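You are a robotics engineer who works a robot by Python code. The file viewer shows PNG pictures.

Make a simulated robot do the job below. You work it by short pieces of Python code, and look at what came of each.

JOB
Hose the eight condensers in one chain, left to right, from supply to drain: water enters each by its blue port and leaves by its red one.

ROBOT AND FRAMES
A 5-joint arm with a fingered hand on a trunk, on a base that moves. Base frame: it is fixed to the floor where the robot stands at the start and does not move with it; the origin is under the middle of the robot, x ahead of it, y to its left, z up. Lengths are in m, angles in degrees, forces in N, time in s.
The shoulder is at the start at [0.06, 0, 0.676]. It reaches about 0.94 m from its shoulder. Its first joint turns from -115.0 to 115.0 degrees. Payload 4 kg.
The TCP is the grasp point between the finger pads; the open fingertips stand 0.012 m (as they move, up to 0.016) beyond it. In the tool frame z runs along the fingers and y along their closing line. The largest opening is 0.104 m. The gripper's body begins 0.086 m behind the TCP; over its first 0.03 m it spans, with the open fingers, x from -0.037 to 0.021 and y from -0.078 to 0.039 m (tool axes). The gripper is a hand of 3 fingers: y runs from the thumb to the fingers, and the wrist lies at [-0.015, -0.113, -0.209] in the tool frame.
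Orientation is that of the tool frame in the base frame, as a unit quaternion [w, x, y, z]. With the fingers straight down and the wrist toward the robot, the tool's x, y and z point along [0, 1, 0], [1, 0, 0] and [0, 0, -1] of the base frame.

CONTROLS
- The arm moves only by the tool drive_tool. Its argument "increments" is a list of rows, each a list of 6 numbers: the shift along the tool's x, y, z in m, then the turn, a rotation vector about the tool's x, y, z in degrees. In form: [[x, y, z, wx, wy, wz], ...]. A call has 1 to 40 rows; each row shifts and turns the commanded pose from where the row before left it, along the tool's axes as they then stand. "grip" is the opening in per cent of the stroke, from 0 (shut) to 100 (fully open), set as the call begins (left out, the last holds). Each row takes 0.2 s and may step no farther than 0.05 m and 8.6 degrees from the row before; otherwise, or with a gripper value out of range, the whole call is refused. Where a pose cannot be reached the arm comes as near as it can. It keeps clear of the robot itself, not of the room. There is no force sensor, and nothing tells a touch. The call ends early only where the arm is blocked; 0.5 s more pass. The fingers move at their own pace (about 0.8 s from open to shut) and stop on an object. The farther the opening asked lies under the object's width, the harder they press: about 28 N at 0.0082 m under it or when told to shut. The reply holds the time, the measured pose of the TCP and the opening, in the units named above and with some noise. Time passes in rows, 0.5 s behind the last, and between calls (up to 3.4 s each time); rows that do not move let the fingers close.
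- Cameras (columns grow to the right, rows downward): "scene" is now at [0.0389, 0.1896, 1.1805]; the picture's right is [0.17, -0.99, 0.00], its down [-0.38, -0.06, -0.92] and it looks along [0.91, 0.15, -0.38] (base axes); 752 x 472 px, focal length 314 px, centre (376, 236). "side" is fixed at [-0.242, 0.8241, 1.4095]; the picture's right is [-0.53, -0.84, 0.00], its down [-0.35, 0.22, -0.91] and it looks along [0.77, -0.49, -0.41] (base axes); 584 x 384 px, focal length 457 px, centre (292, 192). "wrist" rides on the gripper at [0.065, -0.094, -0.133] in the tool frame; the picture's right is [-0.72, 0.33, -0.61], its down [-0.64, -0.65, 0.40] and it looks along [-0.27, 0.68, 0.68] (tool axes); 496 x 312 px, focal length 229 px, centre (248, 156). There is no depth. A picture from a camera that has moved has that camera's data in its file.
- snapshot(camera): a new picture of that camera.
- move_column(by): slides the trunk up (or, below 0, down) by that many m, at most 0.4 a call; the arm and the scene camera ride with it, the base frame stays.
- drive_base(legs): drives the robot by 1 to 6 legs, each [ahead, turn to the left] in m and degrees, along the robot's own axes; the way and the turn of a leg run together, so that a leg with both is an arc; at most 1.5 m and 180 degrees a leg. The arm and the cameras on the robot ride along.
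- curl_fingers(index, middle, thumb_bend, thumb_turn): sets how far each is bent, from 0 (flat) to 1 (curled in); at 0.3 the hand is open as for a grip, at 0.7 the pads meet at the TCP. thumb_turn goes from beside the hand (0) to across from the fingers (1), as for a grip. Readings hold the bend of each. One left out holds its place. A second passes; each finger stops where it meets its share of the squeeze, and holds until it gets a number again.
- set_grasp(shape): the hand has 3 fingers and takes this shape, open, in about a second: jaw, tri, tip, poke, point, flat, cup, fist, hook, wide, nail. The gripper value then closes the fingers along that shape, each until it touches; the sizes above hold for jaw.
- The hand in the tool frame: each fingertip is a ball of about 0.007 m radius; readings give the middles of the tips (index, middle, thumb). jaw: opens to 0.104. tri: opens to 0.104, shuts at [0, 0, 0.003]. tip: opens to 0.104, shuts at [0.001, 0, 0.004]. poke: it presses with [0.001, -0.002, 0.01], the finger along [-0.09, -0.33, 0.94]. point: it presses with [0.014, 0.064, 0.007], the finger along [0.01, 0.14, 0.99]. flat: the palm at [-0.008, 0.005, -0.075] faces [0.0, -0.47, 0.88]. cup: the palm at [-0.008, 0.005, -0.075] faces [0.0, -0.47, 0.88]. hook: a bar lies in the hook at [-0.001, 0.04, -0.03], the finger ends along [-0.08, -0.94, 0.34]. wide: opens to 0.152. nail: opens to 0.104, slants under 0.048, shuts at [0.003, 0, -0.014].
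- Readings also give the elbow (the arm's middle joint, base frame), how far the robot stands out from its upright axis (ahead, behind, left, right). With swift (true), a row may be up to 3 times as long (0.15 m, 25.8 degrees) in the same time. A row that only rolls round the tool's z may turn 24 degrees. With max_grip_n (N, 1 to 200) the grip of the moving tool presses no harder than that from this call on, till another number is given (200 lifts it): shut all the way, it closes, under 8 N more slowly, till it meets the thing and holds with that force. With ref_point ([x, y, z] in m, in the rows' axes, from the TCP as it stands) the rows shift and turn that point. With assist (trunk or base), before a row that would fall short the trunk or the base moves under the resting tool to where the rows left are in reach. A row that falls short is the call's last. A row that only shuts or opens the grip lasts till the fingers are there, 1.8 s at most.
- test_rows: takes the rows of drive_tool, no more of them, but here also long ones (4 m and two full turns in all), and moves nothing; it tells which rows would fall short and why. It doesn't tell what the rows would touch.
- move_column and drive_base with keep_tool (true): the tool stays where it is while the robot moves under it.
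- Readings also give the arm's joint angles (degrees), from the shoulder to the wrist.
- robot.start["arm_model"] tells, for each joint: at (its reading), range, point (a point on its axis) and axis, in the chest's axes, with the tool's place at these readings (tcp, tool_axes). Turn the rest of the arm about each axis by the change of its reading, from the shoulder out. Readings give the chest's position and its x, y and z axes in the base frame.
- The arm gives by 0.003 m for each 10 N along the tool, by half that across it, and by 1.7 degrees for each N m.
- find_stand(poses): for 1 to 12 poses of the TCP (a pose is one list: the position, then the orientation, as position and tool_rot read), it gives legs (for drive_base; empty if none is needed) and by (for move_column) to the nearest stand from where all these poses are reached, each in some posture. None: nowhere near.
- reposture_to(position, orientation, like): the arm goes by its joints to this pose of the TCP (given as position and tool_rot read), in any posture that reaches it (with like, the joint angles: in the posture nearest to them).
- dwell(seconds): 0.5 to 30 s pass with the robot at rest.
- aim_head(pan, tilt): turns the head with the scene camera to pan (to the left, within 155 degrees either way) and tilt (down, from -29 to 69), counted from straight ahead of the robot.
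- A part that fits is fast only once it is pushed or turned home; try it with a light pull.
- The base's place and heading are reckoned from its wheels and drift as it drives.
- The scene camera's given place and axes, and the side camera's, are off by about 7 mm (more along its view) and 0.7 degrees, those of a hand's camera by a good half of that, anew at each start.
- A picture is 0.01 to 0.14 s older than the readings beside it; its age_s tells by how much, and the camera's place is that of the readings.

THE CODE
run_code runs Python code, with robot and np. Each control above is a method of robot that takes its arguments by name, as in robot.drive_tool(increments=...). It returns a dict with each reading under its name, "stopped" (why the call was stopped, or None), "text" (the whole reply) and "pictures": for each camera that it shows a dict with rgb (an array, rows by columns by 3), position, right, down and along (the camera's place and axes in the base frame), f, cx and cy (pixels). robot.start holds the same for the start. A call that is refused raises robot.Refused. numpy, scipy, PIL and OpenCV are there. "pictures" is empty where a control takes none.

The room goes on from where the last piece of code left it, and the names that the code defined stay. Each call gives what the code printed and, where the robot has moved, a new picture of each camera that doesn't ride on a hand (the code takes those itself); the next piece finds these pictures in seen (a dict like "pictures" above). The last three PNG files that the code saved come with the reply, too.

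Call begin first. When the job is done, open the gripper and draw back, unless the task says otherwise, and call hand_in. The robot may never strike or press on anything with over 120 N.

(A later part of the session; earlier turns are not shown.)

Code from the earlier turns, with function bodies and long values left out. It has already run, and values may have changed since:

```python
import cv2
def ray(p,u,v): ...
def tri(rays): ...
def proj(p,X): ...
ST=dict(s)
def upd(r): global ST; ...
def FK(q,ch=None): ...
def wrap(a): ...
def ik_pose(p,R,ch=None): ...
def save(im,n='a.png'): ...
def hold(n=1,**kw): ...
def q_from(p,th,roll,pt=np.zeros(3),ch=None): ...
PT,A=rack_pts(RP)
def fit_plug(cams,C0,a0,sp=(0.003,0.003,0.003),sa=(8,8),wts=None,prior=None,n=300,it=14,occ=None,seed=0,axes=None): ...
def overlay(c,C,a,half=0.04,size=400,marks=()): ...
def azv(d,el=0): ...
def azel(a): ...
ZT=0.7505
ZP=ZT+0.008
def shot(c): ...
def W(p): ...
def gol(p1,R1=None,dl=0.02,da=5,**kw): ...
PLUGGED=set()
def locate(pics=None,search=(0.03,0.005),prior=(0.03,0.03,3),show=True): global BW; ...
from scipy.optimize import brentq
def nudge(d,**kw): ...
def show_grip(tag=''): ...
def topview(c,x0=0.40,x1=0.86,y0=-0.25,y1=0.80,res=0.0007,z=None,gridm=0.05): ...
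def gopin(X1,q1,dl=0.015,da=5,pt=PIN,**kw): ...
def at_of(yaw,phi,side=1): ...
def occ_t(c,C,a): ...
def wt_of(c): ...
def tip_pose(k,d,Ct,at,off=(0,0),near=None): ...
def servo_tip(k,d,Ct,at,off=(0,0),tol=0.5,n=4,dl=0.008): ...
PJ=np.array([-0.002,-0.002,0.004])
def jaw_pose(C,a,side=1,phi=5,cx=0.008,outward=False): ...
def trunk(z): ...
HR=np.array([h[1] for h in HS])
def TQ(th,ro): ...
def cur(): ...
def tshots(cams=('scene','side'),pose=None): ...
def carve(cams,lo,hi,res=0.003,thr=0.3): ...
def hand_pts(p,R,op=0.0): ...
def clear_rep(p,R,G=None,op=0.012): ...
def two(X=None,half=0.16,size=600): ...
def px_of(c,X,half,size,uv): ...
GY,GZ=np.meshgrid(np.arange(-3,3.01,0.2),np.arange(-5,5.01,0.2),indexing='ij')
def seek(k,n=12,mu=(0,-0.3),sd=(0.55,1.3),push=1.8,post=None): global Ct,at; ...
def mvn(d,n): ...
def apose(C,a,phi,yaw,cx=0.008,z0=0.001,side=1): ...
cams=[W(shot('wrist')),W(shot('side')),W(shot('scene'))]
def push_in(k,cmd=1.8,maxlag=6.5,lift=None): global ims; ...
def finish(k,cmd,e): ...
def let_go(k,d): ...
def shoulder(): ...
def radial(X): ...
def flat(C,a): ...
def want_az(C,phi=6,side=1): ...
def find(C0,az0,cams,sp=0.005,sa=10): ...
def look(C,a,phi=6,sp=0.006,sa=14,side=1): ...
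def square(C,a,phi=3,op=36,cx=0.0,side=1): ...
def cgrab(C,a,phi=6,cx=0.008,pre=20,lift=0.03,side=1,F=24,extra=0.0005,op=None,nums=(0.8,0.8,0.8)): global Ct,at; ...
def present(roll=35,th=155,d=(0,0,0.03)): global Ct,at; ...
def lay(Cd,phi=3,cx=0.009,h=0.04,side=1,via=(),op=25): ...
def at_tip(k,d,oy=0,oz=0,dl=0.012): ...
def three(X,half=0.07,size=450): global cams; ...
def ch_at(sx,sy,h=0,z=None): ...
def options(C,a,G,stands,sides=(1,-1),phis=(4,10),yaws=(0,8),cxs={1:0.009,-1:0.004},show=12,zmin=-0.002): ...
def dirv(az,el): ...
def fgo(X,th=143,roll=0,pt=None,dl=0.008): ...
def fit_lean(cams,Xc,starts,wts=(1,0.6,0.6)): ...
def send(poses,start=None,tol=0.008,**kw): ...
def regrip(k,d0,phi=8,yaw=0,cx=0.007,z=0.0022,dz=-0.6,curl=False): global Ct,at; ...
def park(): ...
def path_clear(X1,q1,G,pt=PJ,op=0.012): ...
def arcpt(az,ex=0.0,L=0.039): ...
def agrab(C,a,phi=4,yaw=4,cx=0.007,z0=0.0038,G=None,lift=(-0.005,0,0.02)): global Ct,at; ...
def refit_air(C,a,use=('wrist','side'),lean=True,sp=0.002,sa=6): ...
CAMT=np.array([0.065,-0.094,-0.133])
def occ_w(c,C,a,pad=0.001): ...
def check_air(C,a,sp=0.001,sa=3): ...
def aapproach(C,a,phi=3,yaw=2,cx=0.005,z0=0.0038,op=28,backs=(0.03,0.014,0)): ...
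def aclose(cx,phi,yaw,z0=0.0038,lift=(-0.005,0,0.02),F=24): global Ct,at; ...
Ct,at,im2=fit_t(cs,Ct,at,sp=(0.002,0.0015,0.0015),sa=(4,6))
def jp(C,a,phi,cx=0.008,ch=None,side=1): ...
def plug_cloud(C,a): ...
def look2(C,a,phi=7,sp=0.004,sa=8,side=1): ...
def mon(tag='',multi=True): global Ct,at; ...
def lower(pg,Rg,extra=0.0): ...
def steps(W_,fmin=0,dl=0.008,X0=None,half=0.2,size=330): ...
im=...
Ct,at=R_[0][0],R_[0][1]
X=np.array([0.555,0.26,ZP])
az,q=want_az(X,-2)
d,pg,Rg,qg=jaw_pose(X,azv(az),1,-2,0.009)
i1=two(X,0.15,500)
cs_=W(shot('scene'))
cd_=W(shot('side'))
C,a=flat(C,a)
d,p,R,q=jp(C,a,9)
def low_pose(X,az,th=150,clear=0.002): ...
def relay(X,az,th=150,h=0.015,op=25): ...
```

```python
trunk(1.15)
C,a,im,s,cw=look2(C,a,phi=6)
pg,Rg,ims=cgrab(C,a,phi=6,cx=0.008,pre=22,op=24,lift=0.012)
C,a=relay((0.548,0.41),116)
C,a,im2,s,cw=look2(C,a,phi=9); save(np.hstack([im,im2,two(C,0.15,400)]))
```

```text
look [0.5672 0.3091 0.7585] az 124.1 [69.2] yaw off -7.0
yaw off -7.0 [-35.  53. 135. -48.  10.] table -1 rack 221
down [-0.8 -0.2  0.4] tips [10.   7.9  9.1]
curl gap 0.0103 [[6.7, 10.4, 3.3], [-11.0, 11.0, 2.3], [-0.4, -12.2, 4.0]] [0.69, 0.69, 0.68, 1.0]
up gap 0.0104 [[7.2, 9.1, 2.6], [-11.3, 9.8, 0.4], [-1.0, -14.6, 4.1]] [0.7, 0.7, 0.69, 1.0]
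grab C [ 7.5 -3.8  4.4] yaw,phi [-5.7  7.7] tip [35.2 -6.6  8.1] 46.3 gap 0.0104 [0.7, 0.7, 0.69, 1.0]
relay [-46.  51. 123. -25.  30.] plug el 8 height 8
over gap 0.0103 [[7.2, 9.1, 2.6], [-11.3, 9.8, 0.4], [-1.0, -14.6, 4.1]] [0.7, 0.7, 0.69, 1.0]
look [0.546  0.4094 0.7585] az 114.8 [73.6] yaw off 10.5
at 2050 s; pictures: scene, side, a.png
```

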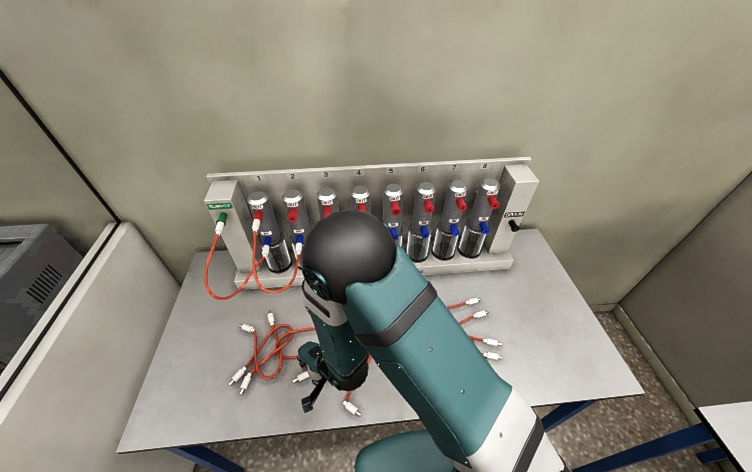

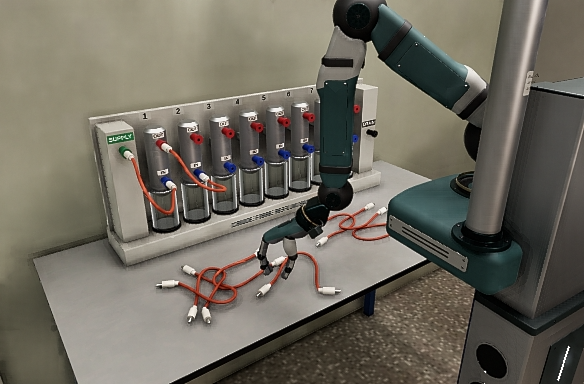

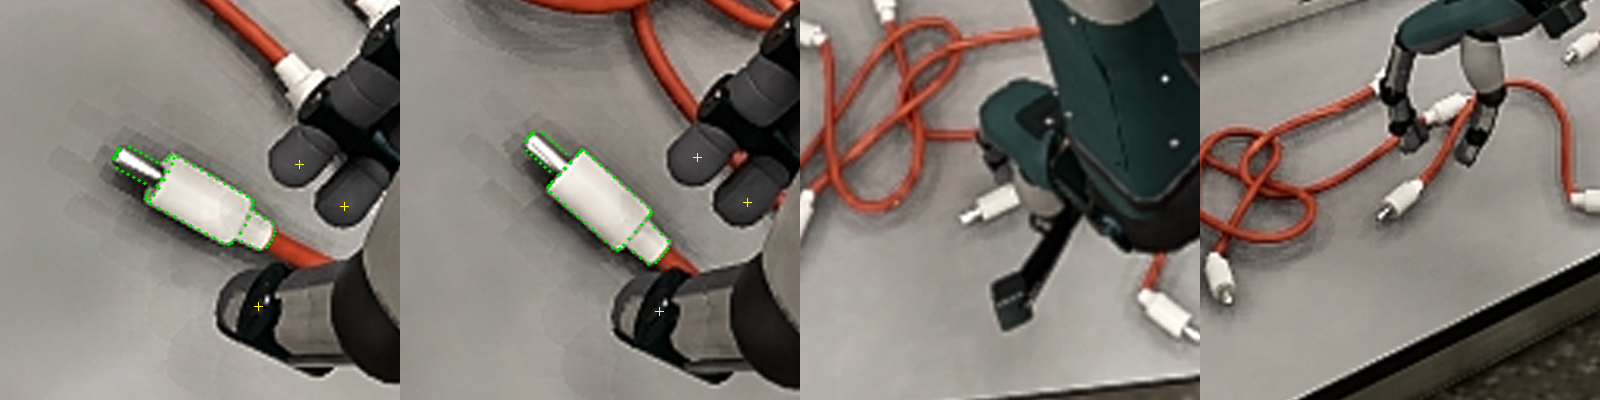

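```python
k='B3'
def fit3(starts=((0,0),(-6,-10)),show=True):
    global Ct,at
    cs=tshots(); y0,f0=np.degrees([np.arcsin(at[1]),np.arctan2(at[2],at[0])])
    R_=[]
    for dy,df in starts:
        a0=at_of(y0+dy,f0+df); C0=Ct.copy(); wts=[wt_of(c) for c in cs]
        for j in range(2):
            C0,a0,sc_=fit_plug(cs,C0,a0,sp=np.array((0.002,0.0015,0.0015))/(1+j*0.5),sa=np.array((5,6))/(1+j*0.5),wts=wts,occ=[occ_t(c,C0,a0) for c in cs],axes=np.array([0,1.,0]),seed=j,it=11)
        R_.append((np.dot(sc_,wts),C0,a0,sc_))
    _,Ct,at,sc_=max(R_,key=lambda r:r[0]); y,f=np.degrees([np.arcsin(at[1]),np.arctan2(at[2],at[0])])
    print('in hand',(Ct*1000).round(1),'yaw %.1f phi %.1f beta %.1f'%(y,f,np.degrees(np.arcsin(at@[0,.6,.8]))),sc_,'gap',ST['finger_gap'])
    return np.hstack([overlay(c,Ct,at,0.04,300) for c in cs])
pg,Rg,ims=cgrab(C,a,phi=8,cx=0.007,pre=22,op=24,lift=0.012)
gopin(np.array([0.56,0.37,0.93]),TQ(152,35),pt=PJ,dl=0.018,da=5)
gopin(np.array([0.64,0.33,1.035]),TQ(162,75),pt=PJ,dl=0.018,da=6)
im=fit3(); save(np.vstack([im,two(np.array([0.66,0.37,0.92]),0.2,450)]))
```

```text
yaw off 11.9 [-47.  54. 127. -41.  13.] table -1 rack 238
down [ 0.3 -0.5  0.4] tips [10.1  8.2  8.4]
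curl gap 0.011 [[8.3, 9.5, 2.2], [-10.8, 7.3, -1.0], [-0.5, -14.9, 4.3]] [0.7, 0.71, 0.69, 1.0]
up gap 0.011 [[7.0, 7.6, 0.9], [-11.6, 4.2, -3.6], [0.5, -16.6, 5.5]] [0.71, 0.73, 0.7, 1.0]
grab C [ 7.3 -5.   5.6] yaw,phi [ 4.2 12.8] tip [34.6 -3.  11.7] 51.0 gap 0.011 [0.71, 0.73, 0.7, 1.0]
in hand [ 6.4 -5.   6.4] yaw 4.1 phi 10.9 beta 11.2 [35.4, 25.0, 58.4] gap 0.0107
at 2066 s; pictures: scene, side, a.png
```

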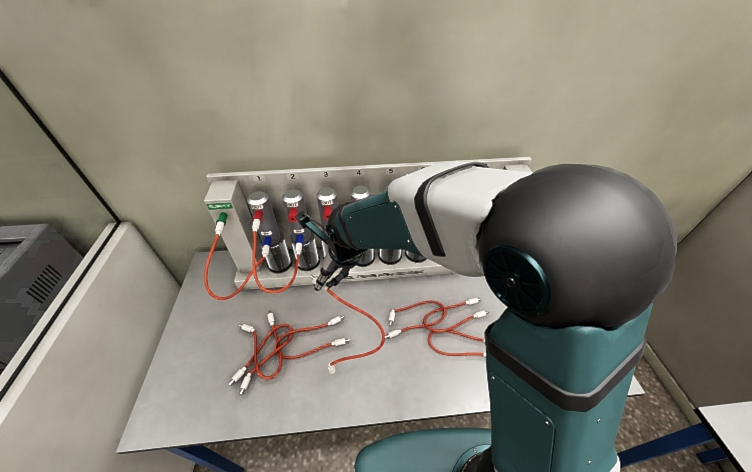

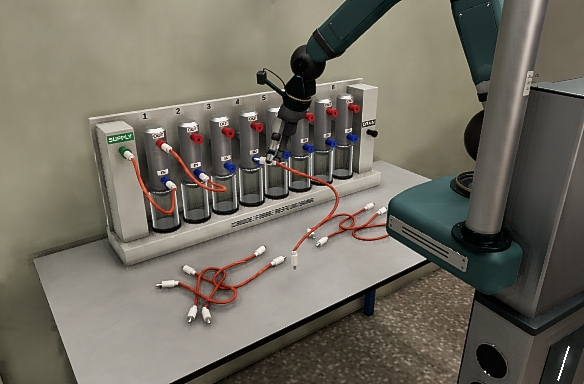

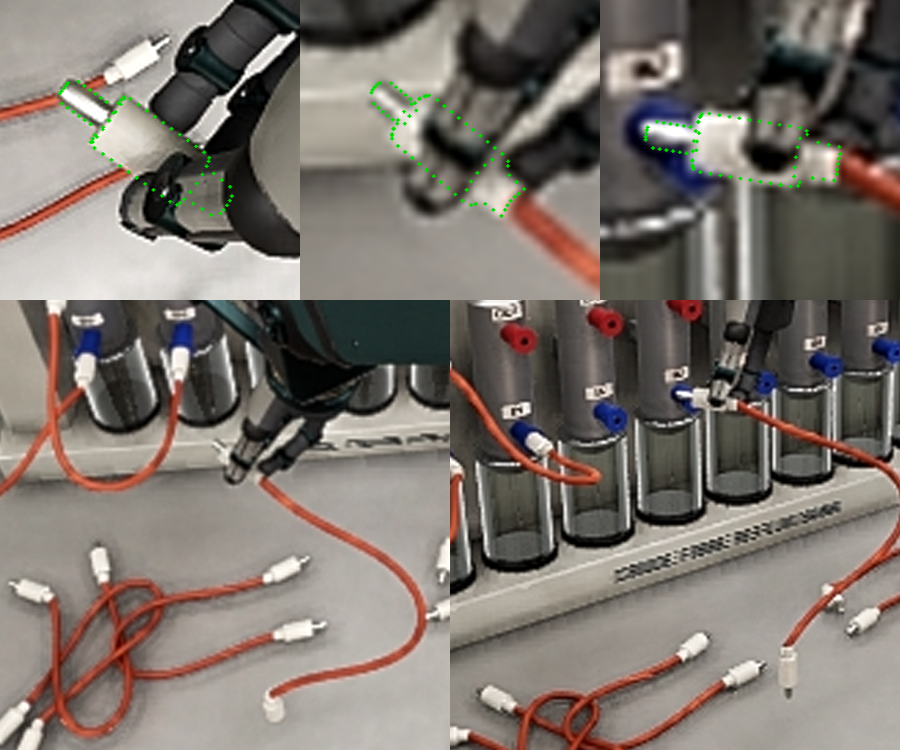

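```python
cs_=W(shot('scene')); cd_=W(shot('side'))
Xp,r=tri([ray(cs_,332.5,369),ray(cd_,294.5,260.5)]); p,R=cur(); Cw=p+R@Ct; aw=R@at; print(Xp,r,Cw,azel(aw))
Xp,ap,s=fit_plug([cs_,cd_],Xp,np.array([0.01,0,-1.]),sp=(0.003,)*3,sa=(5,5),axes=np.array([0,1.,0])); print(Xp,ap,s)
off_t=R.T@(Xp-p)
for d,oy,oz in ((0.018,0.04,0.05),(0.018,0.04,0.04),(-0.014,0,0)):
    o=tip_pose(k,d,Ct,at,off=(oy,oz),near=np.array([-20,30,70,70,100])); X=o[0]+o[1]@off_t; print(o[2].round(0),round(o[3]),X.round(3),((X-PT[k])@A).round(3))
```

```text
[0.5384 0.3279 0.8165] [0.0005, 0.0005] [0.6419 0.3404 1.0379] [48.1  6. ]
[0.5372 0.3291 0.8216] [-0.0029 -0.0071 -1.    ] [32.7, 24.8]
[-28.  36.  90.  42. 118.] 46 [0.693 0.473 0.81 ] [-0.147  0.147 -0.141]
[-28.  37.  90.  41. 118.] 46 [0.693 0.473 0.8  ] [-0.147  0.147 -0.151]
[-23.  43.  87.  39. 113.] 42 [0.727 0.432 0.758] [-0.115  0.103 -0.193]
at 2066 s; pictures: none, as the robot has not moved
```

```python
def via_tips(k,W_,dl=0.015):
    P=[]; last=cur()
    for d,oy,oz in W_:
        o=tip_pose(k,d,Ct,at,off=(oy,oz),near=np.array([-10,30,70,70,95]))
        X0=last[0]+last[1]@PJ; X1=o[0]+o[1]@PJ; q0=ik_pose(*last)[0]; q1=o[2]; th0,th1=q0[1:4].sum(),q1[1:4].sum()
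        n=int(max(1,np.ceil(np.linalg.norm(X1-X0)/dl),np.ceil((np.hypot(th1-th0,q1[4]-q0[4])+abs(q1[0]-q0[0]))/6)))
        P+=[FK(q_from(X0+(X1-X0)*i/n,th0+(th1-th0)*i/n,q0[4]+(q1[4]-q0[4])*i/n,PJ)[0]) for i in range(1,n+1)]; last=P[-1]
    send(P)
via_tips(k,[(0.03,0.03,0.07),(0.015,0.035,0.045),(0.015,0.035,0.016),(0.013,0.015,0.005),(0.012,0,0)],dl=0.012)
im0=fit3(starts=((0,0),)); servo_tip(k,0.007,Ct,at,n=0)
ok,ims,post=seek(k,6,mu=(0,-1.2)); print(ok)
if ok: cmd,e,e2=push_in(k); print(cmd,e)
save(np.vstack([np.hstack((ims*3)[-3:]),im0,two(PT[k]+[-0.06,0.04,-0.08],0.16,450)]))
```

```text
in hand [ 6.  -4.4  6.9] yaw 6.2 phi 12.8 beta 14.0 [36.5, 33.1, 22.0] gap 0.0107
peck (np.float64(0.0), np.float64(-1.2)) from [-2.8  0.2 -0.9] rigid [-0.7  0.1 -1.1] seen [-0.9  0.6 -0.8] [1.3 0.6] 41.5 0.0107
peck (np.float64(0.0), np.float64(-2.0)) from [-2.5  0.3 -2.3] rigid [-0.6  0.3 -1.8] seen [-0.7  0.  -1.9] [0.9 0.4] 38.4 0.0107
peck (np.float64(0.0), np.float64(0.0)) from [-3.1 -0.2  0.7] rigid [-0.7 -0.7  0.3] seen [-0.9 -0.9 -0.1] [ 0.7 -0.1] 38.1 0.0107
peck (np.float64(-0.4), np.float64(-1.6)) from [-3.  -0.3 -1.7] rigid [-0.8 -0.7 -1.8] seen [-0.8 -0.3 -1.4] [1.3 0.8] 43.2 0.0106
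peck (np.float64(0.0), np.float64(-0.2)) from [-2.4  0.8 -0.2] rigid [-0.7  0.7 -0.3] seen [-0.9  0.2 -0.3] [-1.  -0.2] 36.9 0.0106
peck (np.float64(-0.4), np.float64(-0.4)) from [-3.4  0.3 -0.2] rigid [-0.7 -0.  -1. ] seen [-0.9  0.1 -0.8] [-1.2  0.2] 35.1 0.0106
False
at 2088 s; pictures: scene, side, a.png
```

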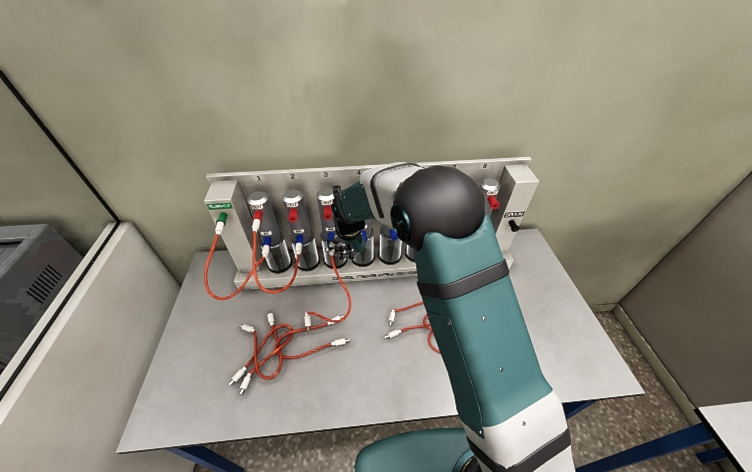

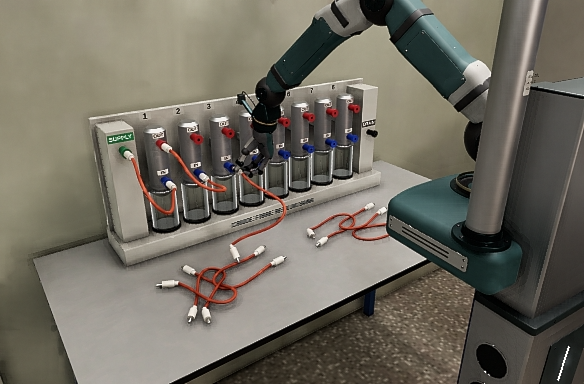

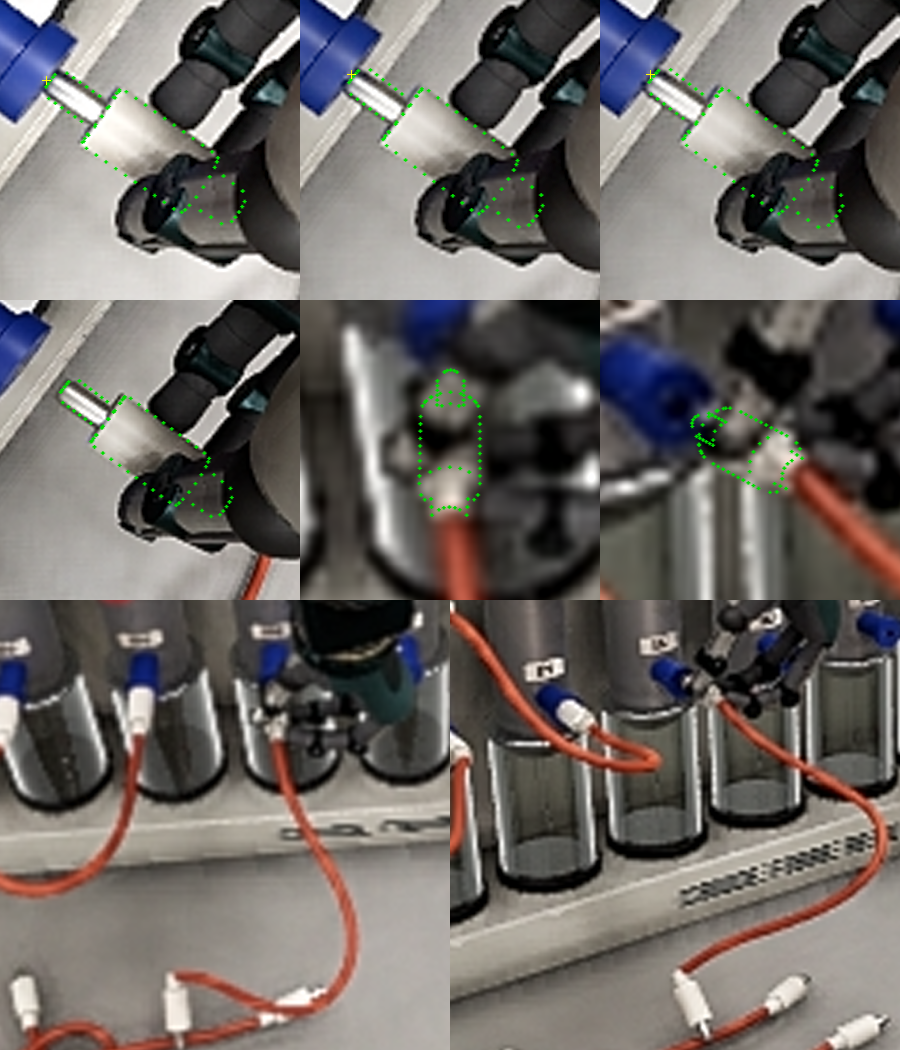

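```python
post=np.exp(-0.5*((GY/0.5)**2+((GZ+3.2)/0.9)**2))+1e-4; print(GZ.min(),GZ.max())
ok,ims,post=seek(k,5,post=post); print(ok)
if ok: cmd,e,e2=push_in(k); print(cmd,e)
save(np.vstack([np.hstack((ims*3)[-3:]),two(PT[k],0.04,450)]))
```

```text
-5.0 5.000000000000009
peck (np.float64(0.0), np.float64(-3.2)) from [-2.5  0.9 -3.4] rigid [-0.4  0.6 -3.2] seen [-0.6  0.1 -2.9] [-0.7  0.5] 37.1 0.0106
peck (np.float64(-0.2), np.float64(-3.0)) from [-2.8  0.1 -2.7] rigid [ 1.5  0.1 -2.9] seen [ 1.7  0.  -2.9] [ 0.7 -0.1] 32.6 0.0106
True
start rigid [ 1.6  0.1 -2.9] seen [ 1.8  0.1 -3. ] [ 0.8 -0.2] 34.0 0.0106
cmd 4.3 rigid [ 2.9  0.  -3.3] seen [ 3.1  0.2 -2.9] [0.9 0.8] 33.9 0.0106
cmd 6.8 rigid [ 5.2  0.3 -1. ] seen [ 6.1  0.5 -1.4] [ 1.1 -0. ] 34.9 0.0106
cmd 9.3 rigid [ 6.5  0.4 -1.2] seen [ 7.3  0.6 -1.4] [1.3 0. ] 37.1 0.0106
cmd 11.3 rigid [ 7.9  0.3 -1.1] seen [ 8.7  0.6 -1.3] [ 1.5 -0.2] 35.0 0.0106
cmd 13.3 rigid [ 8.1  0.2 -1.1] seen [ 9.   0.5 -1.4] [ 1.5 -0.3] 33.0 0.0106
cmd 15.3 rigid [ 9.5  0.2 -1.1] seen [ 9.4  0.8 -1.4] [ 1.8 -0.4] 29.4 0.0107
cmd 17.3 rigid [13.5  0.1 -0.9] seen [13.9  0.2 -0.9] [1.  0.1] 34.1 0.0107
cmd 19.3 rigid [13.9  0.3 -1.3] seen [14.4  0.3 -1.2] [0.7 0.3] 27.5 0.0106
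19.3 [13.8809  0.325  -1.251 ]
at 2100 s; pictures: scene, side, a.png
```

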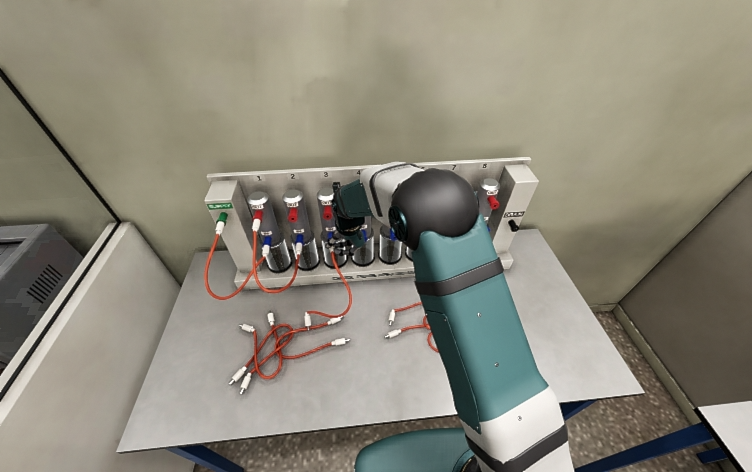

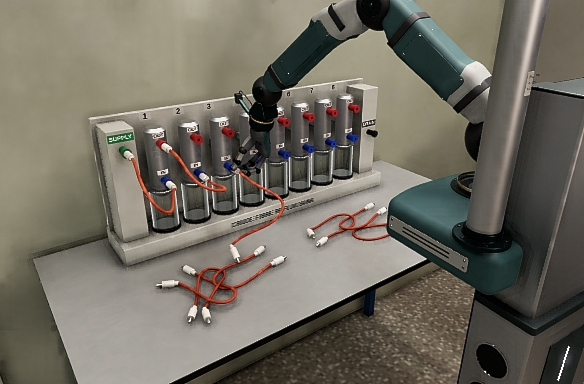

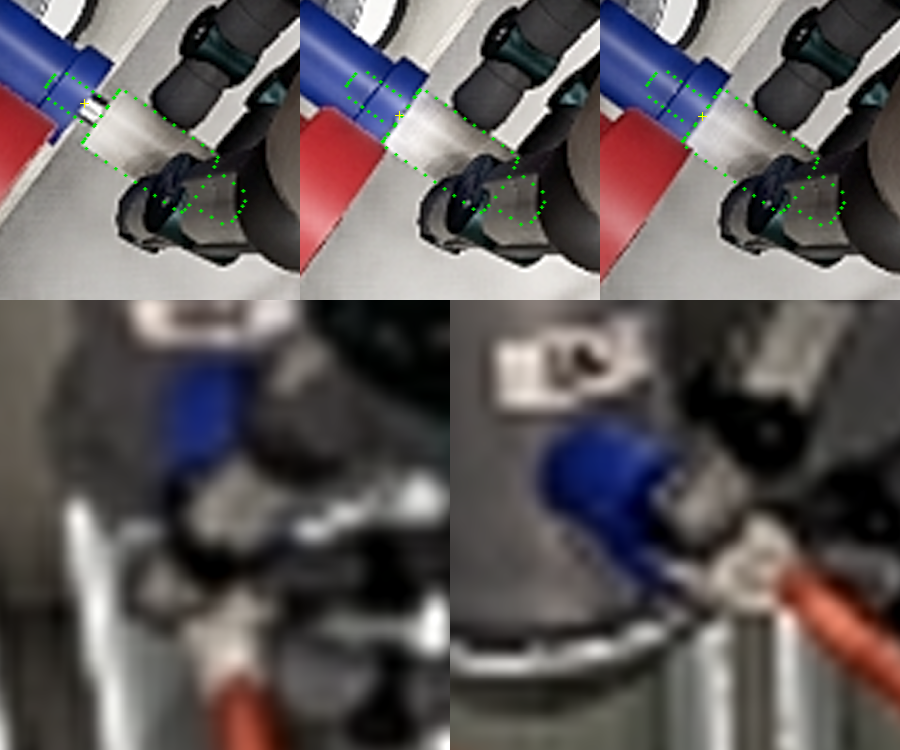

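```python
dep,im=finish(k,cmd,e); print(dep)
if dep>13.3: PLUGGED.add(k)
mvn([-25,-8,35],4)
gopin(np.array([0.66,0.26,1.03]),TQ(165,60),pt=PJ,dl=0.02,da=7)
gopin(np.array([0.60,0.22,0.98]),TQ(155,0),pt=PJ,dl=0.02,da=8); hold(1)
i3=three(np.array([0.72,0.42,0.78]),0.09,400)
save(np.vstack([np.hstack([im,im[:,:400]*0]),i3]))
```

```text
relaxed rigid [13.7  0.4 -0.7] seen [14.2  0.3 -0.6] [0.5 0.6] 31.1 0.0106
pull rigid [12.9  0.6 -0.1] seen [13.9  0.3 -0.4] [0.  0.1] 30.3 0.0105
B3 tip [13.8  0.5 -0.1] ang [1.5 0.5] [44.2]
13.833285810840852
at 2114 s; pictures: scene, side, a.png
```

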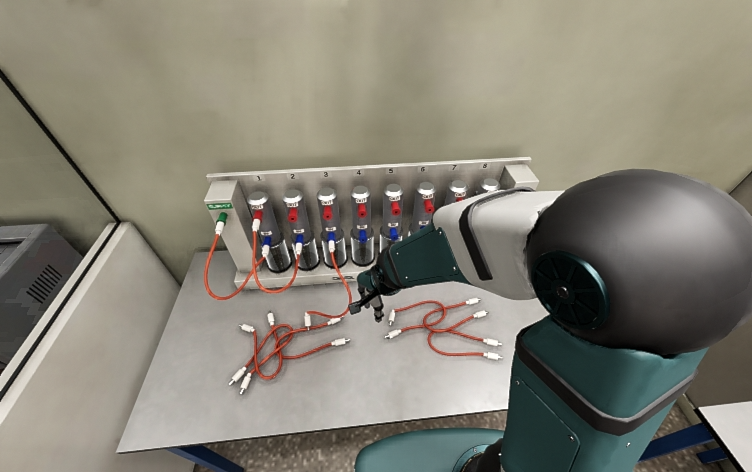

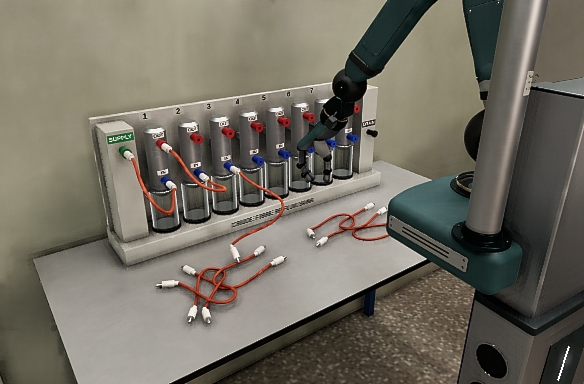

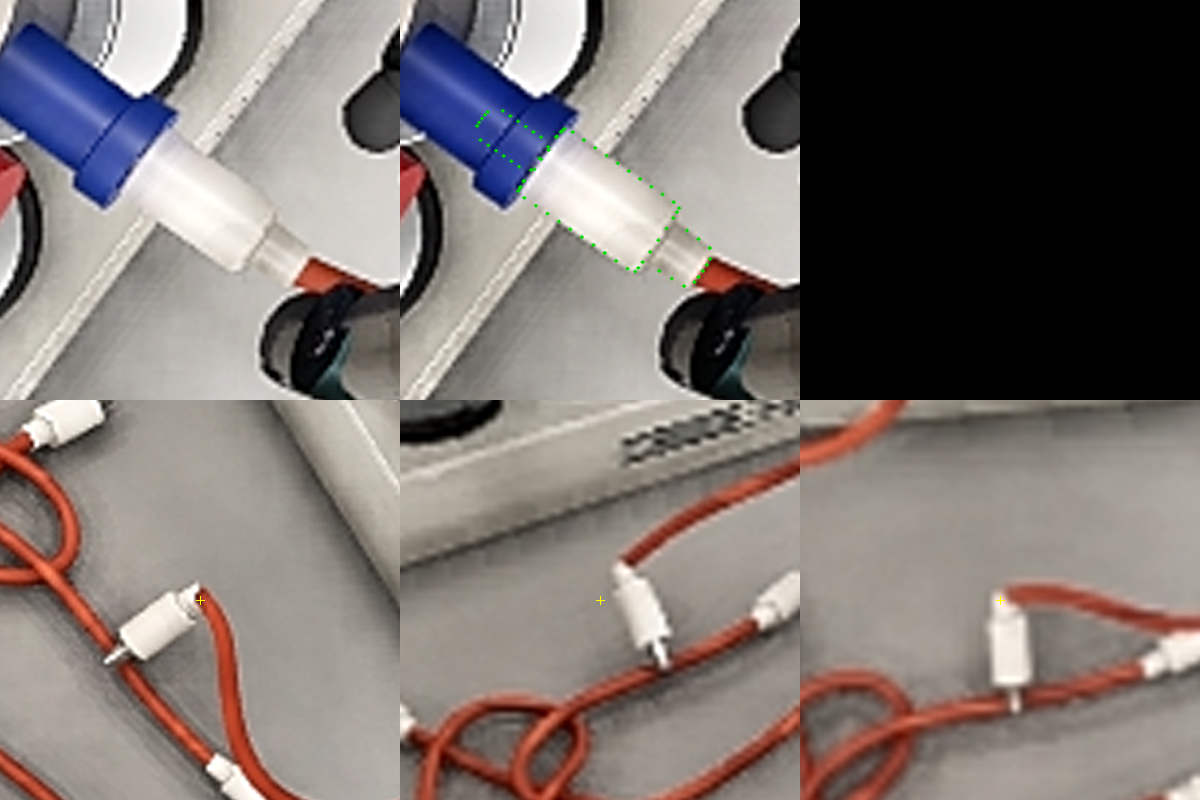

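```python
X0=np.array([0.72,0.42,0.78])
Xc,r=tri([ray(c,*px_of(c,X0,0.09,400,u,v)) for c,(u,v) in zip(cams,[(157,225),(243,217),(210,252)])]) if 0 else (None,None)
def fit_free(cams,Xc,starts,wts=(1,0.6,0.6),sp=0.004):
    R_=[fit_plug(cams,Xc,dirv(*s),sp=(sp,)*3,sa=(8,8),wts=list(wts[:len(cams)]),seed=i) for i,s in enumerate(starts)]
    for r in R_: print(r[0].round(4),azel(r[1]),r[2])
    return max(R_,key=lambda r:np.dot(r[2],wts[:len(cams)]))
def ray_ov(c,X,half,size,u,v):
    uv0=proj(c,X); z=(X-c['position'])@c['along']; k_=size/(2*half*c['f']/z); return ray(c,uv0[0]+(u-size/2)/k_,uv0[1]+(v-size/2)/k_)
Xc,r=tri([ray_ov(c,X0,0.09,400,u,v) for c,(u,v) in zip(cams,[(157,225),(243,217),(210,252)])]); print(Xc,r)
C1,a1,s=fit_free(cams,Xc,[(175,-30),(170,-45)])
G=carve(cams,(0.58,0.28,0.752),(0.82,0.55,1.06),0.004); print(len(G))
save(np.hstack([overlay(c,C1,a1,0.05,400) for c in cams]))
out=options(C1,a1,G,[(0.255,0.06),(0.27,-0.05),(0.25,0.3),(0.25,0.45)],sides=(1,-1),phis=(2,7),yaws=(0,8),show=10)
```

```text
[0.6927 0.412  0.783 ] [0.0008, 0.0004, 0.0004]
[0.6926 0.4116 0.7839] [-174.9  -43.5] [57.4, 54.0, 58.2]
[0.6928 0.4116 0.7836] [-175.9  -46.1] [57.4, 51.9, 58.5]
4726
2 (0.25, 0.45) 1 7 8 [ -5.  48. 130. -31. -96.] table 18 body 67 rack 122 hose -3
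1 (0.25, 0.3) 1 7 8 [ -4.  48. 127. -29. -82.] table 20 body 75 rack 124 hose -4
1 (0.255, 0.06) 1 7 8 [ -3.  54. 108. -20. -66.] table 23 body 84 rack 127 hose -4
-0 (0.27, -0.05) 1 7 8 [ -2.  59.  95. -15. -61.] table 25 body 87 rack 129 hose -5
-2 (0.25, 0.45) 1 7 0 [ -5.  49. 131. -39. -89.] table 19 body 68 rack 120 hose -7
-2 (0.255, 0.06) -1 2 0 [  3.  60. 116. -43. 110.] table 7 body 35 rack 119 hose -7
-2 (0.25, 0.3) 1 7 0 [ -4.  49. 129. -36. -76.] table 21 body 78 rack 122 hose -7
-3 (0.27, -0.05) -1 2 0 [  3.  65. 104. -38. 116.] table 1 body 27 rack 115 hose -8
-4 (0.255, 0.06) 1 7 0 [ -2.  54. 111. -28. -60.] table 25 body 87 rack 126 hose -9
-6 (0.25, 0.45) 1 2 8 [ -5.  50. 132. -39. -99.] table 18 body 62 rack 122 hose -11
at 2114 s; pictures: a.png
```

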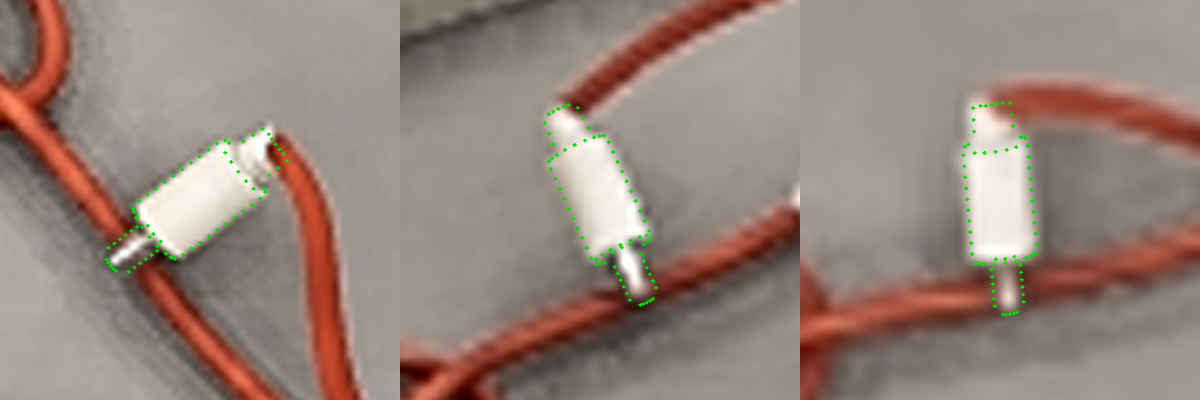

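```python
for phi in (4,7):
  for yaw in (0,6):
    for cx in (0.003,0.005):
        pg,Rg,qg,m=apose(C1,a1,phi,yaw,cx,0.0038); print(phi,yaw,cx,qg.round(0),round(m,1),clear_rep(pg,Rg,G,op=0.009),clear_rep(pg-Rg[:,2]*0.02,Rg,G,op=0.009),(pg+Rg@CAMT).round(3))
for yaw,phi in ((4,4),(8,8),(0,0),(-3,-4)):
    o=tip_pose('R2',-0.02,np.array([0.009,0,0.005]),at_of(yaw,phi),near=np.array([-30,60,60,0,120])); print(yaw,phi,None if o is None else (o[2].round(0),o[3]))
pg,Rg,qg,m=apose(C1,a1,5,4,0.005,0.0038); Hh=hand_pts(pg,Rg,0.009); D_=np.linalg.norm(Hh[:,None]-G[None],axis=-1)-HR[:,None]; i,j=np.unravel_index(D_.argmin(),D_.shape); print(i,Hh[i],G[j])
```

```text
4 0 0.003 [-42.  55. 112. -34. -62.] 34.5 table 21 rack 131 hose -17 table 36 rack 143 hose -19 [0.553 0.336 0.862]
4 0 0.005 [-42.  55. 112. -34. -62.] 34.7 table 22 rack 129 hose -16 table 38 rack 142 hose -17 [0.554 0.336 0.863]
4 6 0.003 [-42.  55. 111. -28. -67.] 36.1 table 20 rack 132 hose -16 table 35 rack 144 hose -16 [0.558 0.335 0.87 ]
4 6 0.005 [-42.  54. 111. -27. -67.] 36.3 table 21 rack 130 hose -14 table 36 rack 143 hose -15 [0.56  0.335 0.872]
7 0 0.003 [-42.  55. 111. -29. -60.] 35.8 table 21 rack 130 hose -14 table 37 rack 142 hose -14 [0.555 0.341 0.87 ]
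7 0 0.005 [-42.  54. 111. -29. -60.] 36.0 table 22 rack 128 hose -13 table 38 rack 140 hose -13 [0.556 0.341 0.871]
7 6 0.003 [-42.  54. 109. -23. -65.] 37.6 table 20 rack 131 hose -11 table 35 rack 143 hose -10 [0.561 0.339 0.878]
7 6 0.005 [-42.  54. 109. -23. -65.] 37.8 table 21 rack 130 hose -9 table 37 rack 141 hose -8 [0.562 0.34  0.88 ]
4 4 (array([-31.,  46.,  61.,  66., 116.]), np.float64(18.865766466775902))
8 8 (array([-31.,  42.,  71.,  55., 116.]), np.float64(26.72029620287305))
0 0 (array([-31.,  52.,  50.,  78., 117.]), np.float64(10.9738381896069))
-3 -4 (array([-31.,  60.,  34.,  91., 117.]), np.float64(3.9011381831222547))
53 [0.631  0.3964 0.8738] [0.624 0.396 0.872]
at 2114 s; pictures: none, as the robot has not moved
```

```python
from scipy.spatial import cKDTree
from scipy.sparse.csgraph import connected_components
def clean(G,r=0.0075,minext=0.06):
    hi=G[G[:,2]>0.775]; lo=G[G[:,2]<=0.775]
    t=cKDTree(hi); n,lab=connected_components(t.sparse_distance_matrix(t,r),directed=False); keep=[]
    for i in range(n):
        g=hi[lab==i]; ext=np.linalg.norm(g.max(0)-g.min(0))
        if ext>minext: keep.append(g); print(len(g),g.min(0).round(3),g.max(0).round(3))
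    return np.vstack(keep+[lo])
G=clean(carve(cams,(0.58,0.25,0.752),(0.82,0.55,1.06),0.003,thr=0.45))
def plot3(G,extra=None,lo=(0.55,0.2,0.74),hi=(0.86,0.6,1.1),s=1400):
    ims=[]
    for i,j,fi,fj in ((1,0,-1,-1),(0,2,1,-1),(1,2,-1,-1)):
        w,h=int((hi[i]-lo[i])*s),int((hi[j]-lo[j])*s); im=np.full((520,w,3),255,np.uint8)
        def P(X): return int(((X[i]-lo[i]) if fi>0 else (hi[i]-X[i]))*s),int((hi[j]-X[j])*s)
        for X in G: cv2.circle(im,P(X),1,(220,60,30),-1)
        if extra is not None:
            for X,r in zip(*extra): cv2.circle(im,P(X),int(r*s),(0,90,160),1)
        ims.append(im)
    return np.hstack(ims)
pg,Rg,qg,m=apose(C1,a1,5,4,0.005,0.0038); Hh=hand_pts(pg,Rg,0.009); print(clear_rep(pg,Rg,G,op=0.009))
save(plot3(G,(Hh,HR)))
```

```text
703 [0.58  0.445 0.776] [0.661 0.52  0.833]
1355 [0.595 0.418 0.932] [0.802 0.544 1.058]
121 [0.607 0.391 0.854] [0.631 0.439 0.887]
600 [0.619 0.286 0.797] [0.715 0.406 0.929]
128 [0.676 0.28  0.902] [0.745 0.307 0.926]
565 [0.7   0.517 0.896] [0.808 0.55  0.968]
149 [0.754 0.313 0.926] [0.808 0.334 0.95 ]
table 22 rack 130 hose -12
at 2114 s; pictures: a.png
```

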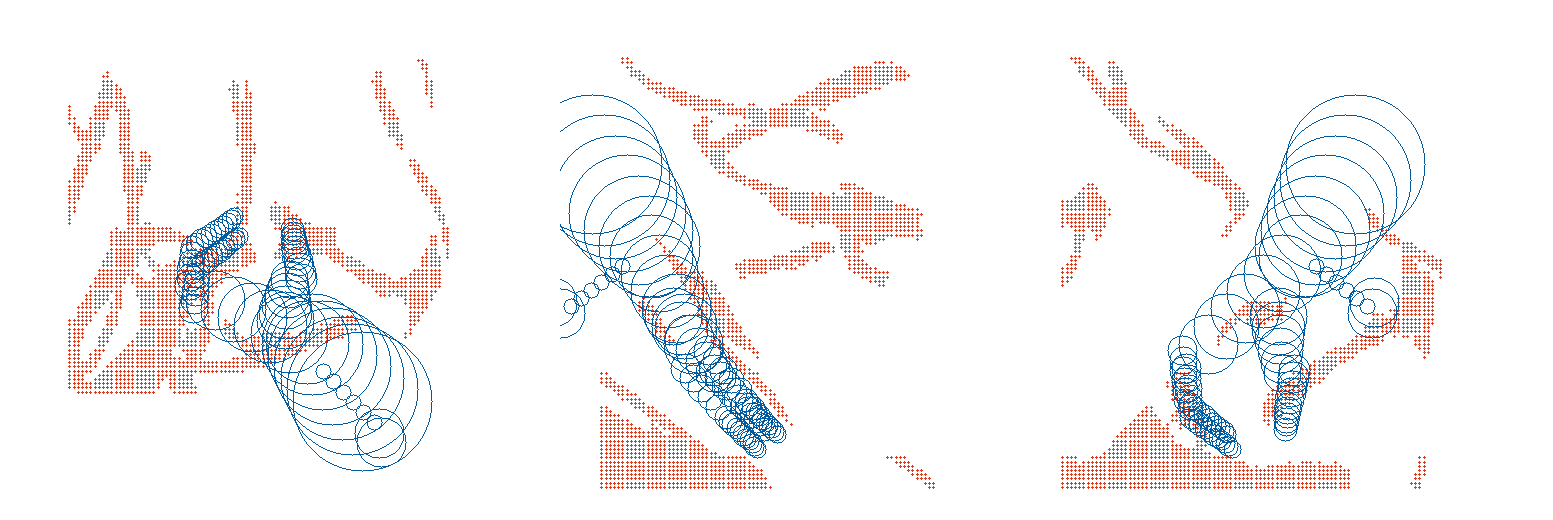

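```python
G1=G[~((G[:,0]<0.64)&(G[:,1]>0.385)&(G[:,1]<0.45)&(G[:,2]>0.84)&(G[:,2]<0.9))]; G1=G1[~((G1[:,0]<0.665)&(G1[:,1]>0.44)&(G1[:,2]>0.775)&(G1[:,2]<0.84))]
for phi,yaw in ((5,4),(6,8),(4,0)):
    pg,Rg,qg,m=apose(C1,a1,phi,yaw,0.005,0.0038); print(clear_rep(pg,Rg,G1,op=0.008),clear_rep(pg-Rg[:,2]*0.03,Rg,G1,op=0.008))
hold(1,grip=26)
gopin(np.array([0.56,0.36,0.90]),TQ(148,-40),pt=PJ,dl=0.02,da=7)
gopin(np.array([0.63,0.405,0.83]),TQ(142,-62),pt=PJ,dl=0.015,da=7)
C2,a2,ims=aapproach(C1,a1,phi=5,yaw=5,cx=0.005,op=26); save(np.hstack([np.vstack(ims),np.vstack([overlay(W(shot(n)),C1,a1,0.06,525) for n in ('scene','side')])]))
```

```text
table 22 rack 130 hose 6 table 45 rack 148 hose 9
table 21 rack 130 hose 4 table 44 rack 148 hose 7
table 23 rack 129 hose 8 table 45 rack 148 hose 11
check d [0.6 0.  0.3] [-175.2  -45. ] score 34 -> 39 of 50
check d [ 1.  -1.4 -0.6] [-174.8  -43.7] score 15 -> 30 of 48
check d [ 0.4 -0.5 -1.9] [-176.7  -46.8] score 13 -> 33 of 49
in tool [ 6.8 -0.5  6.7] [7.2 8.1] [-42.  54. 110. -26. -65.] perr [0.3 0.6 1. ]
at 2124 s; pictures: scene, side, a.png
```

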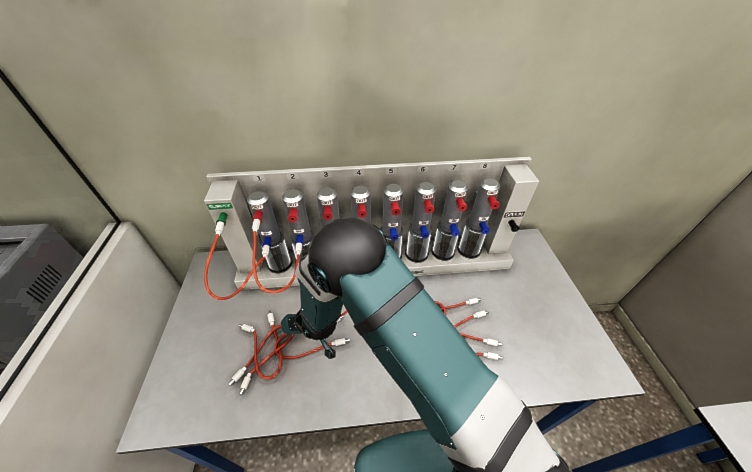

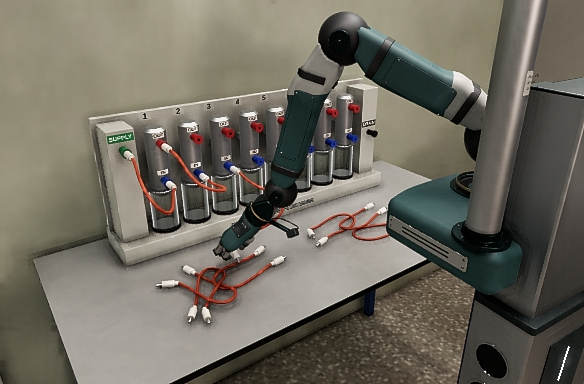

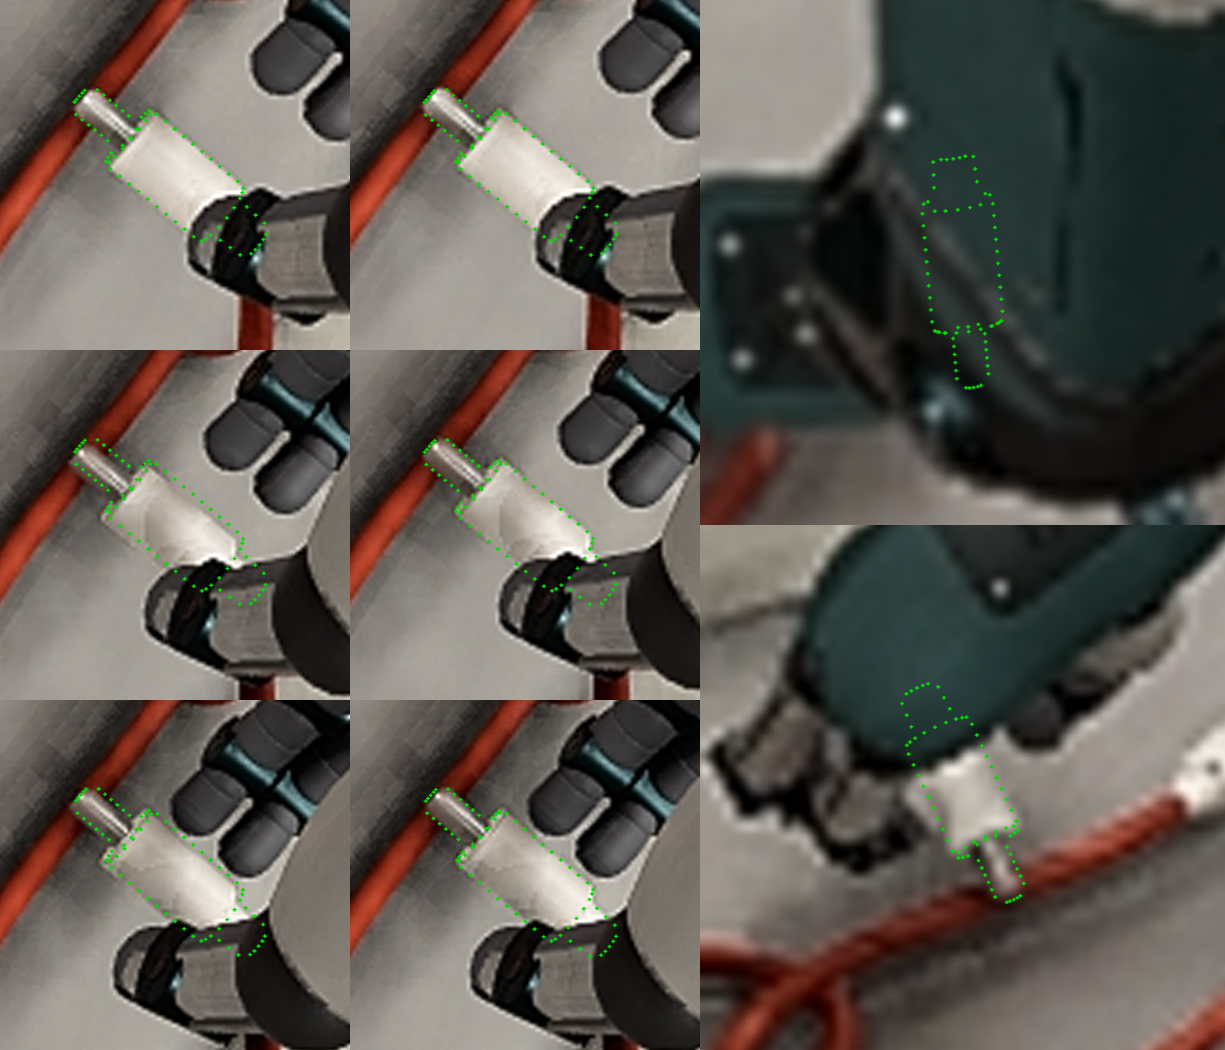

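```python
k='R2'
p,R=cur(); nudge(R@np.array([0.0003,0,0.0024])); hold(1,grip=23)
C2,a2,im=check_air(C2,a2); p,R=cur(); print((R.T@(C2-p)*1000).round(1))
ims=aclose(0.0062,6,5,lift=(-0.008,0,0.02))
if ST['finger_gap']>0.003:
    gopin(np.array([0.60,0.385,0.86]),TQ(148,-10),pt=PJ,dl=0.012,da=6)
    im=fit3(starts=((0,0),(-5,-8)))
save(np.vstack([np.hstack((ims*3)[:3]),cv2.resize(im,(900,300)),two(np.array([0.66,0.37,0.90]),0.17,450)]))
```

```text
check d [ 2.2 -0.2  0.7] [-177.9  -48. ] score 11 -> 38 of 46
[ 3.6 -0.7  4.9]
curl gap 0.01 [[7.9, 12.1, 1.9], [-9.2, 8.4, 0.2], [2.7, -12.9, 3.7]] [0.69, 0.71, 0.68, 1.0]
shut C [ 7.2 -0.4  4.6] yaw,phi [2.7 9.1] tip [34.9  0.9  9. ] 45.9 gap 0.01 [0.69, 0.71, 0.68, 1.0]
up gap 0.01 [[8.9, 11.3, 2.0], [-8.6, 9.4, 0.5], [3.7, -12.3, 3.8]] [0.7, 0.71, 0.68, 1.0]
up C [ 7.3 -0.4  4.8] yaw,phi [ 2.1 10.7] tip [34.8  0.6 10. ] 29.8 gap 0.01 [0.7, 0.71, 0.68, 1.0]
in hand [ 7.5 -1.8  3.4] yaw 2.6 phi 11.4 beta 10.7 [36.1, 19.8, 40.1] gap 0.01
at 2132 s; pictures: scene, side, a.png
```

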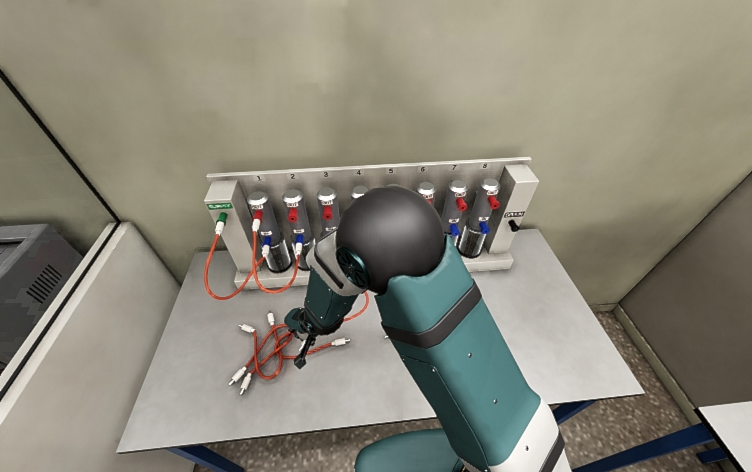

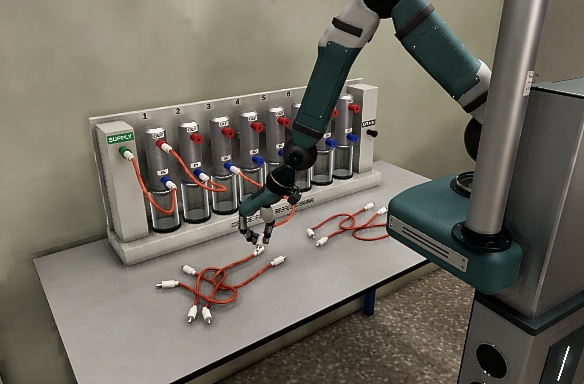

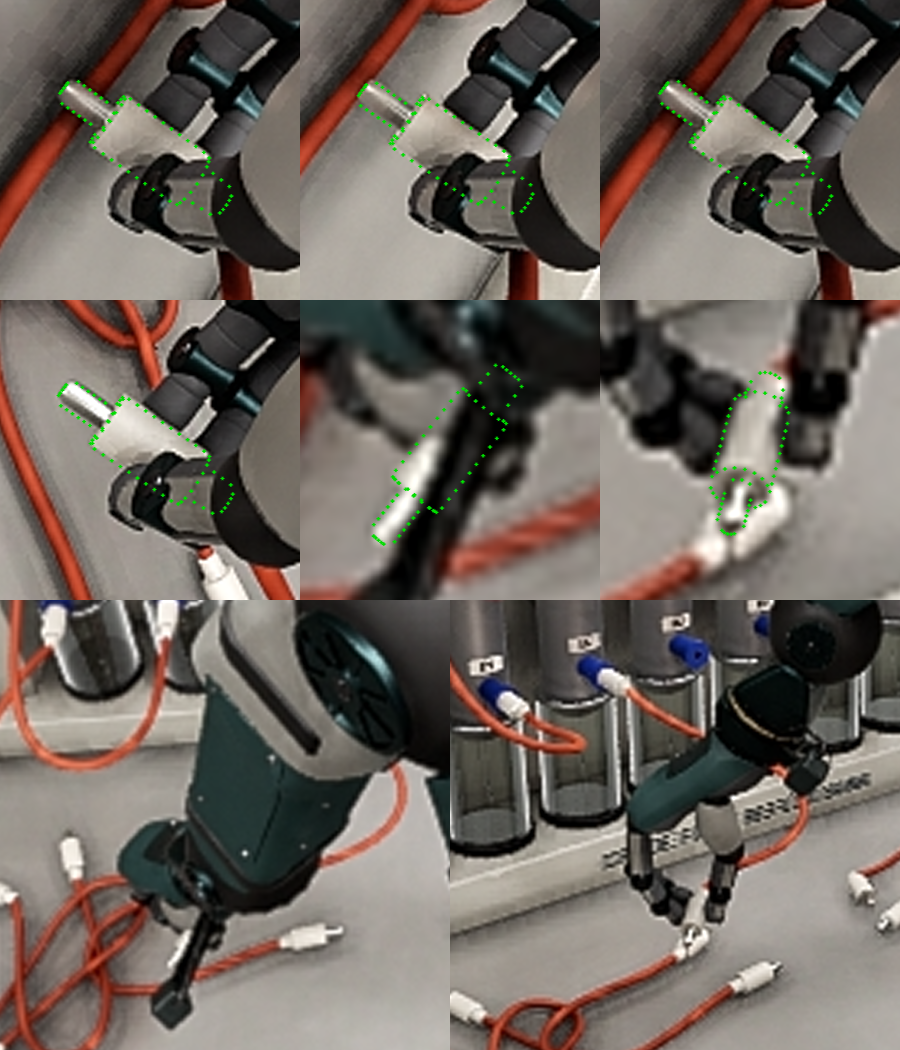

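```python
GLp=G1[(G1[:,2]>0.92)&(G1[:,1]>0.40)]
print(path_clear((0.58,0.365,0.96),TQ(157,30),GLp,op=0))
gopin(np.array([0.58,0.365,0.96]),TQ(157,30),pt=PJ,dl=0.012,da=5)
print(path_clear((0.65,0.365,1.06),TQ(165,70),GLp,op=0))
gopin(np.array([0.65,0.365,1.06]),TQ(165,70),pt=PJ,dl=0.012,da=5)
im=fit3(); save(np.vstack([im,two(np.array([0.70,0.37,0.98]),0.17,450)]))
```

```text
(20.4, 38)
(21.4, 65)
in hand [ 7.2 -1.2  3.9] yaw 4.6 phi 12.2 beta 12.5 [33.5, 32.3, 67.4] gap 0.01
at 2140 s; pictures: scene, side, a.png
```

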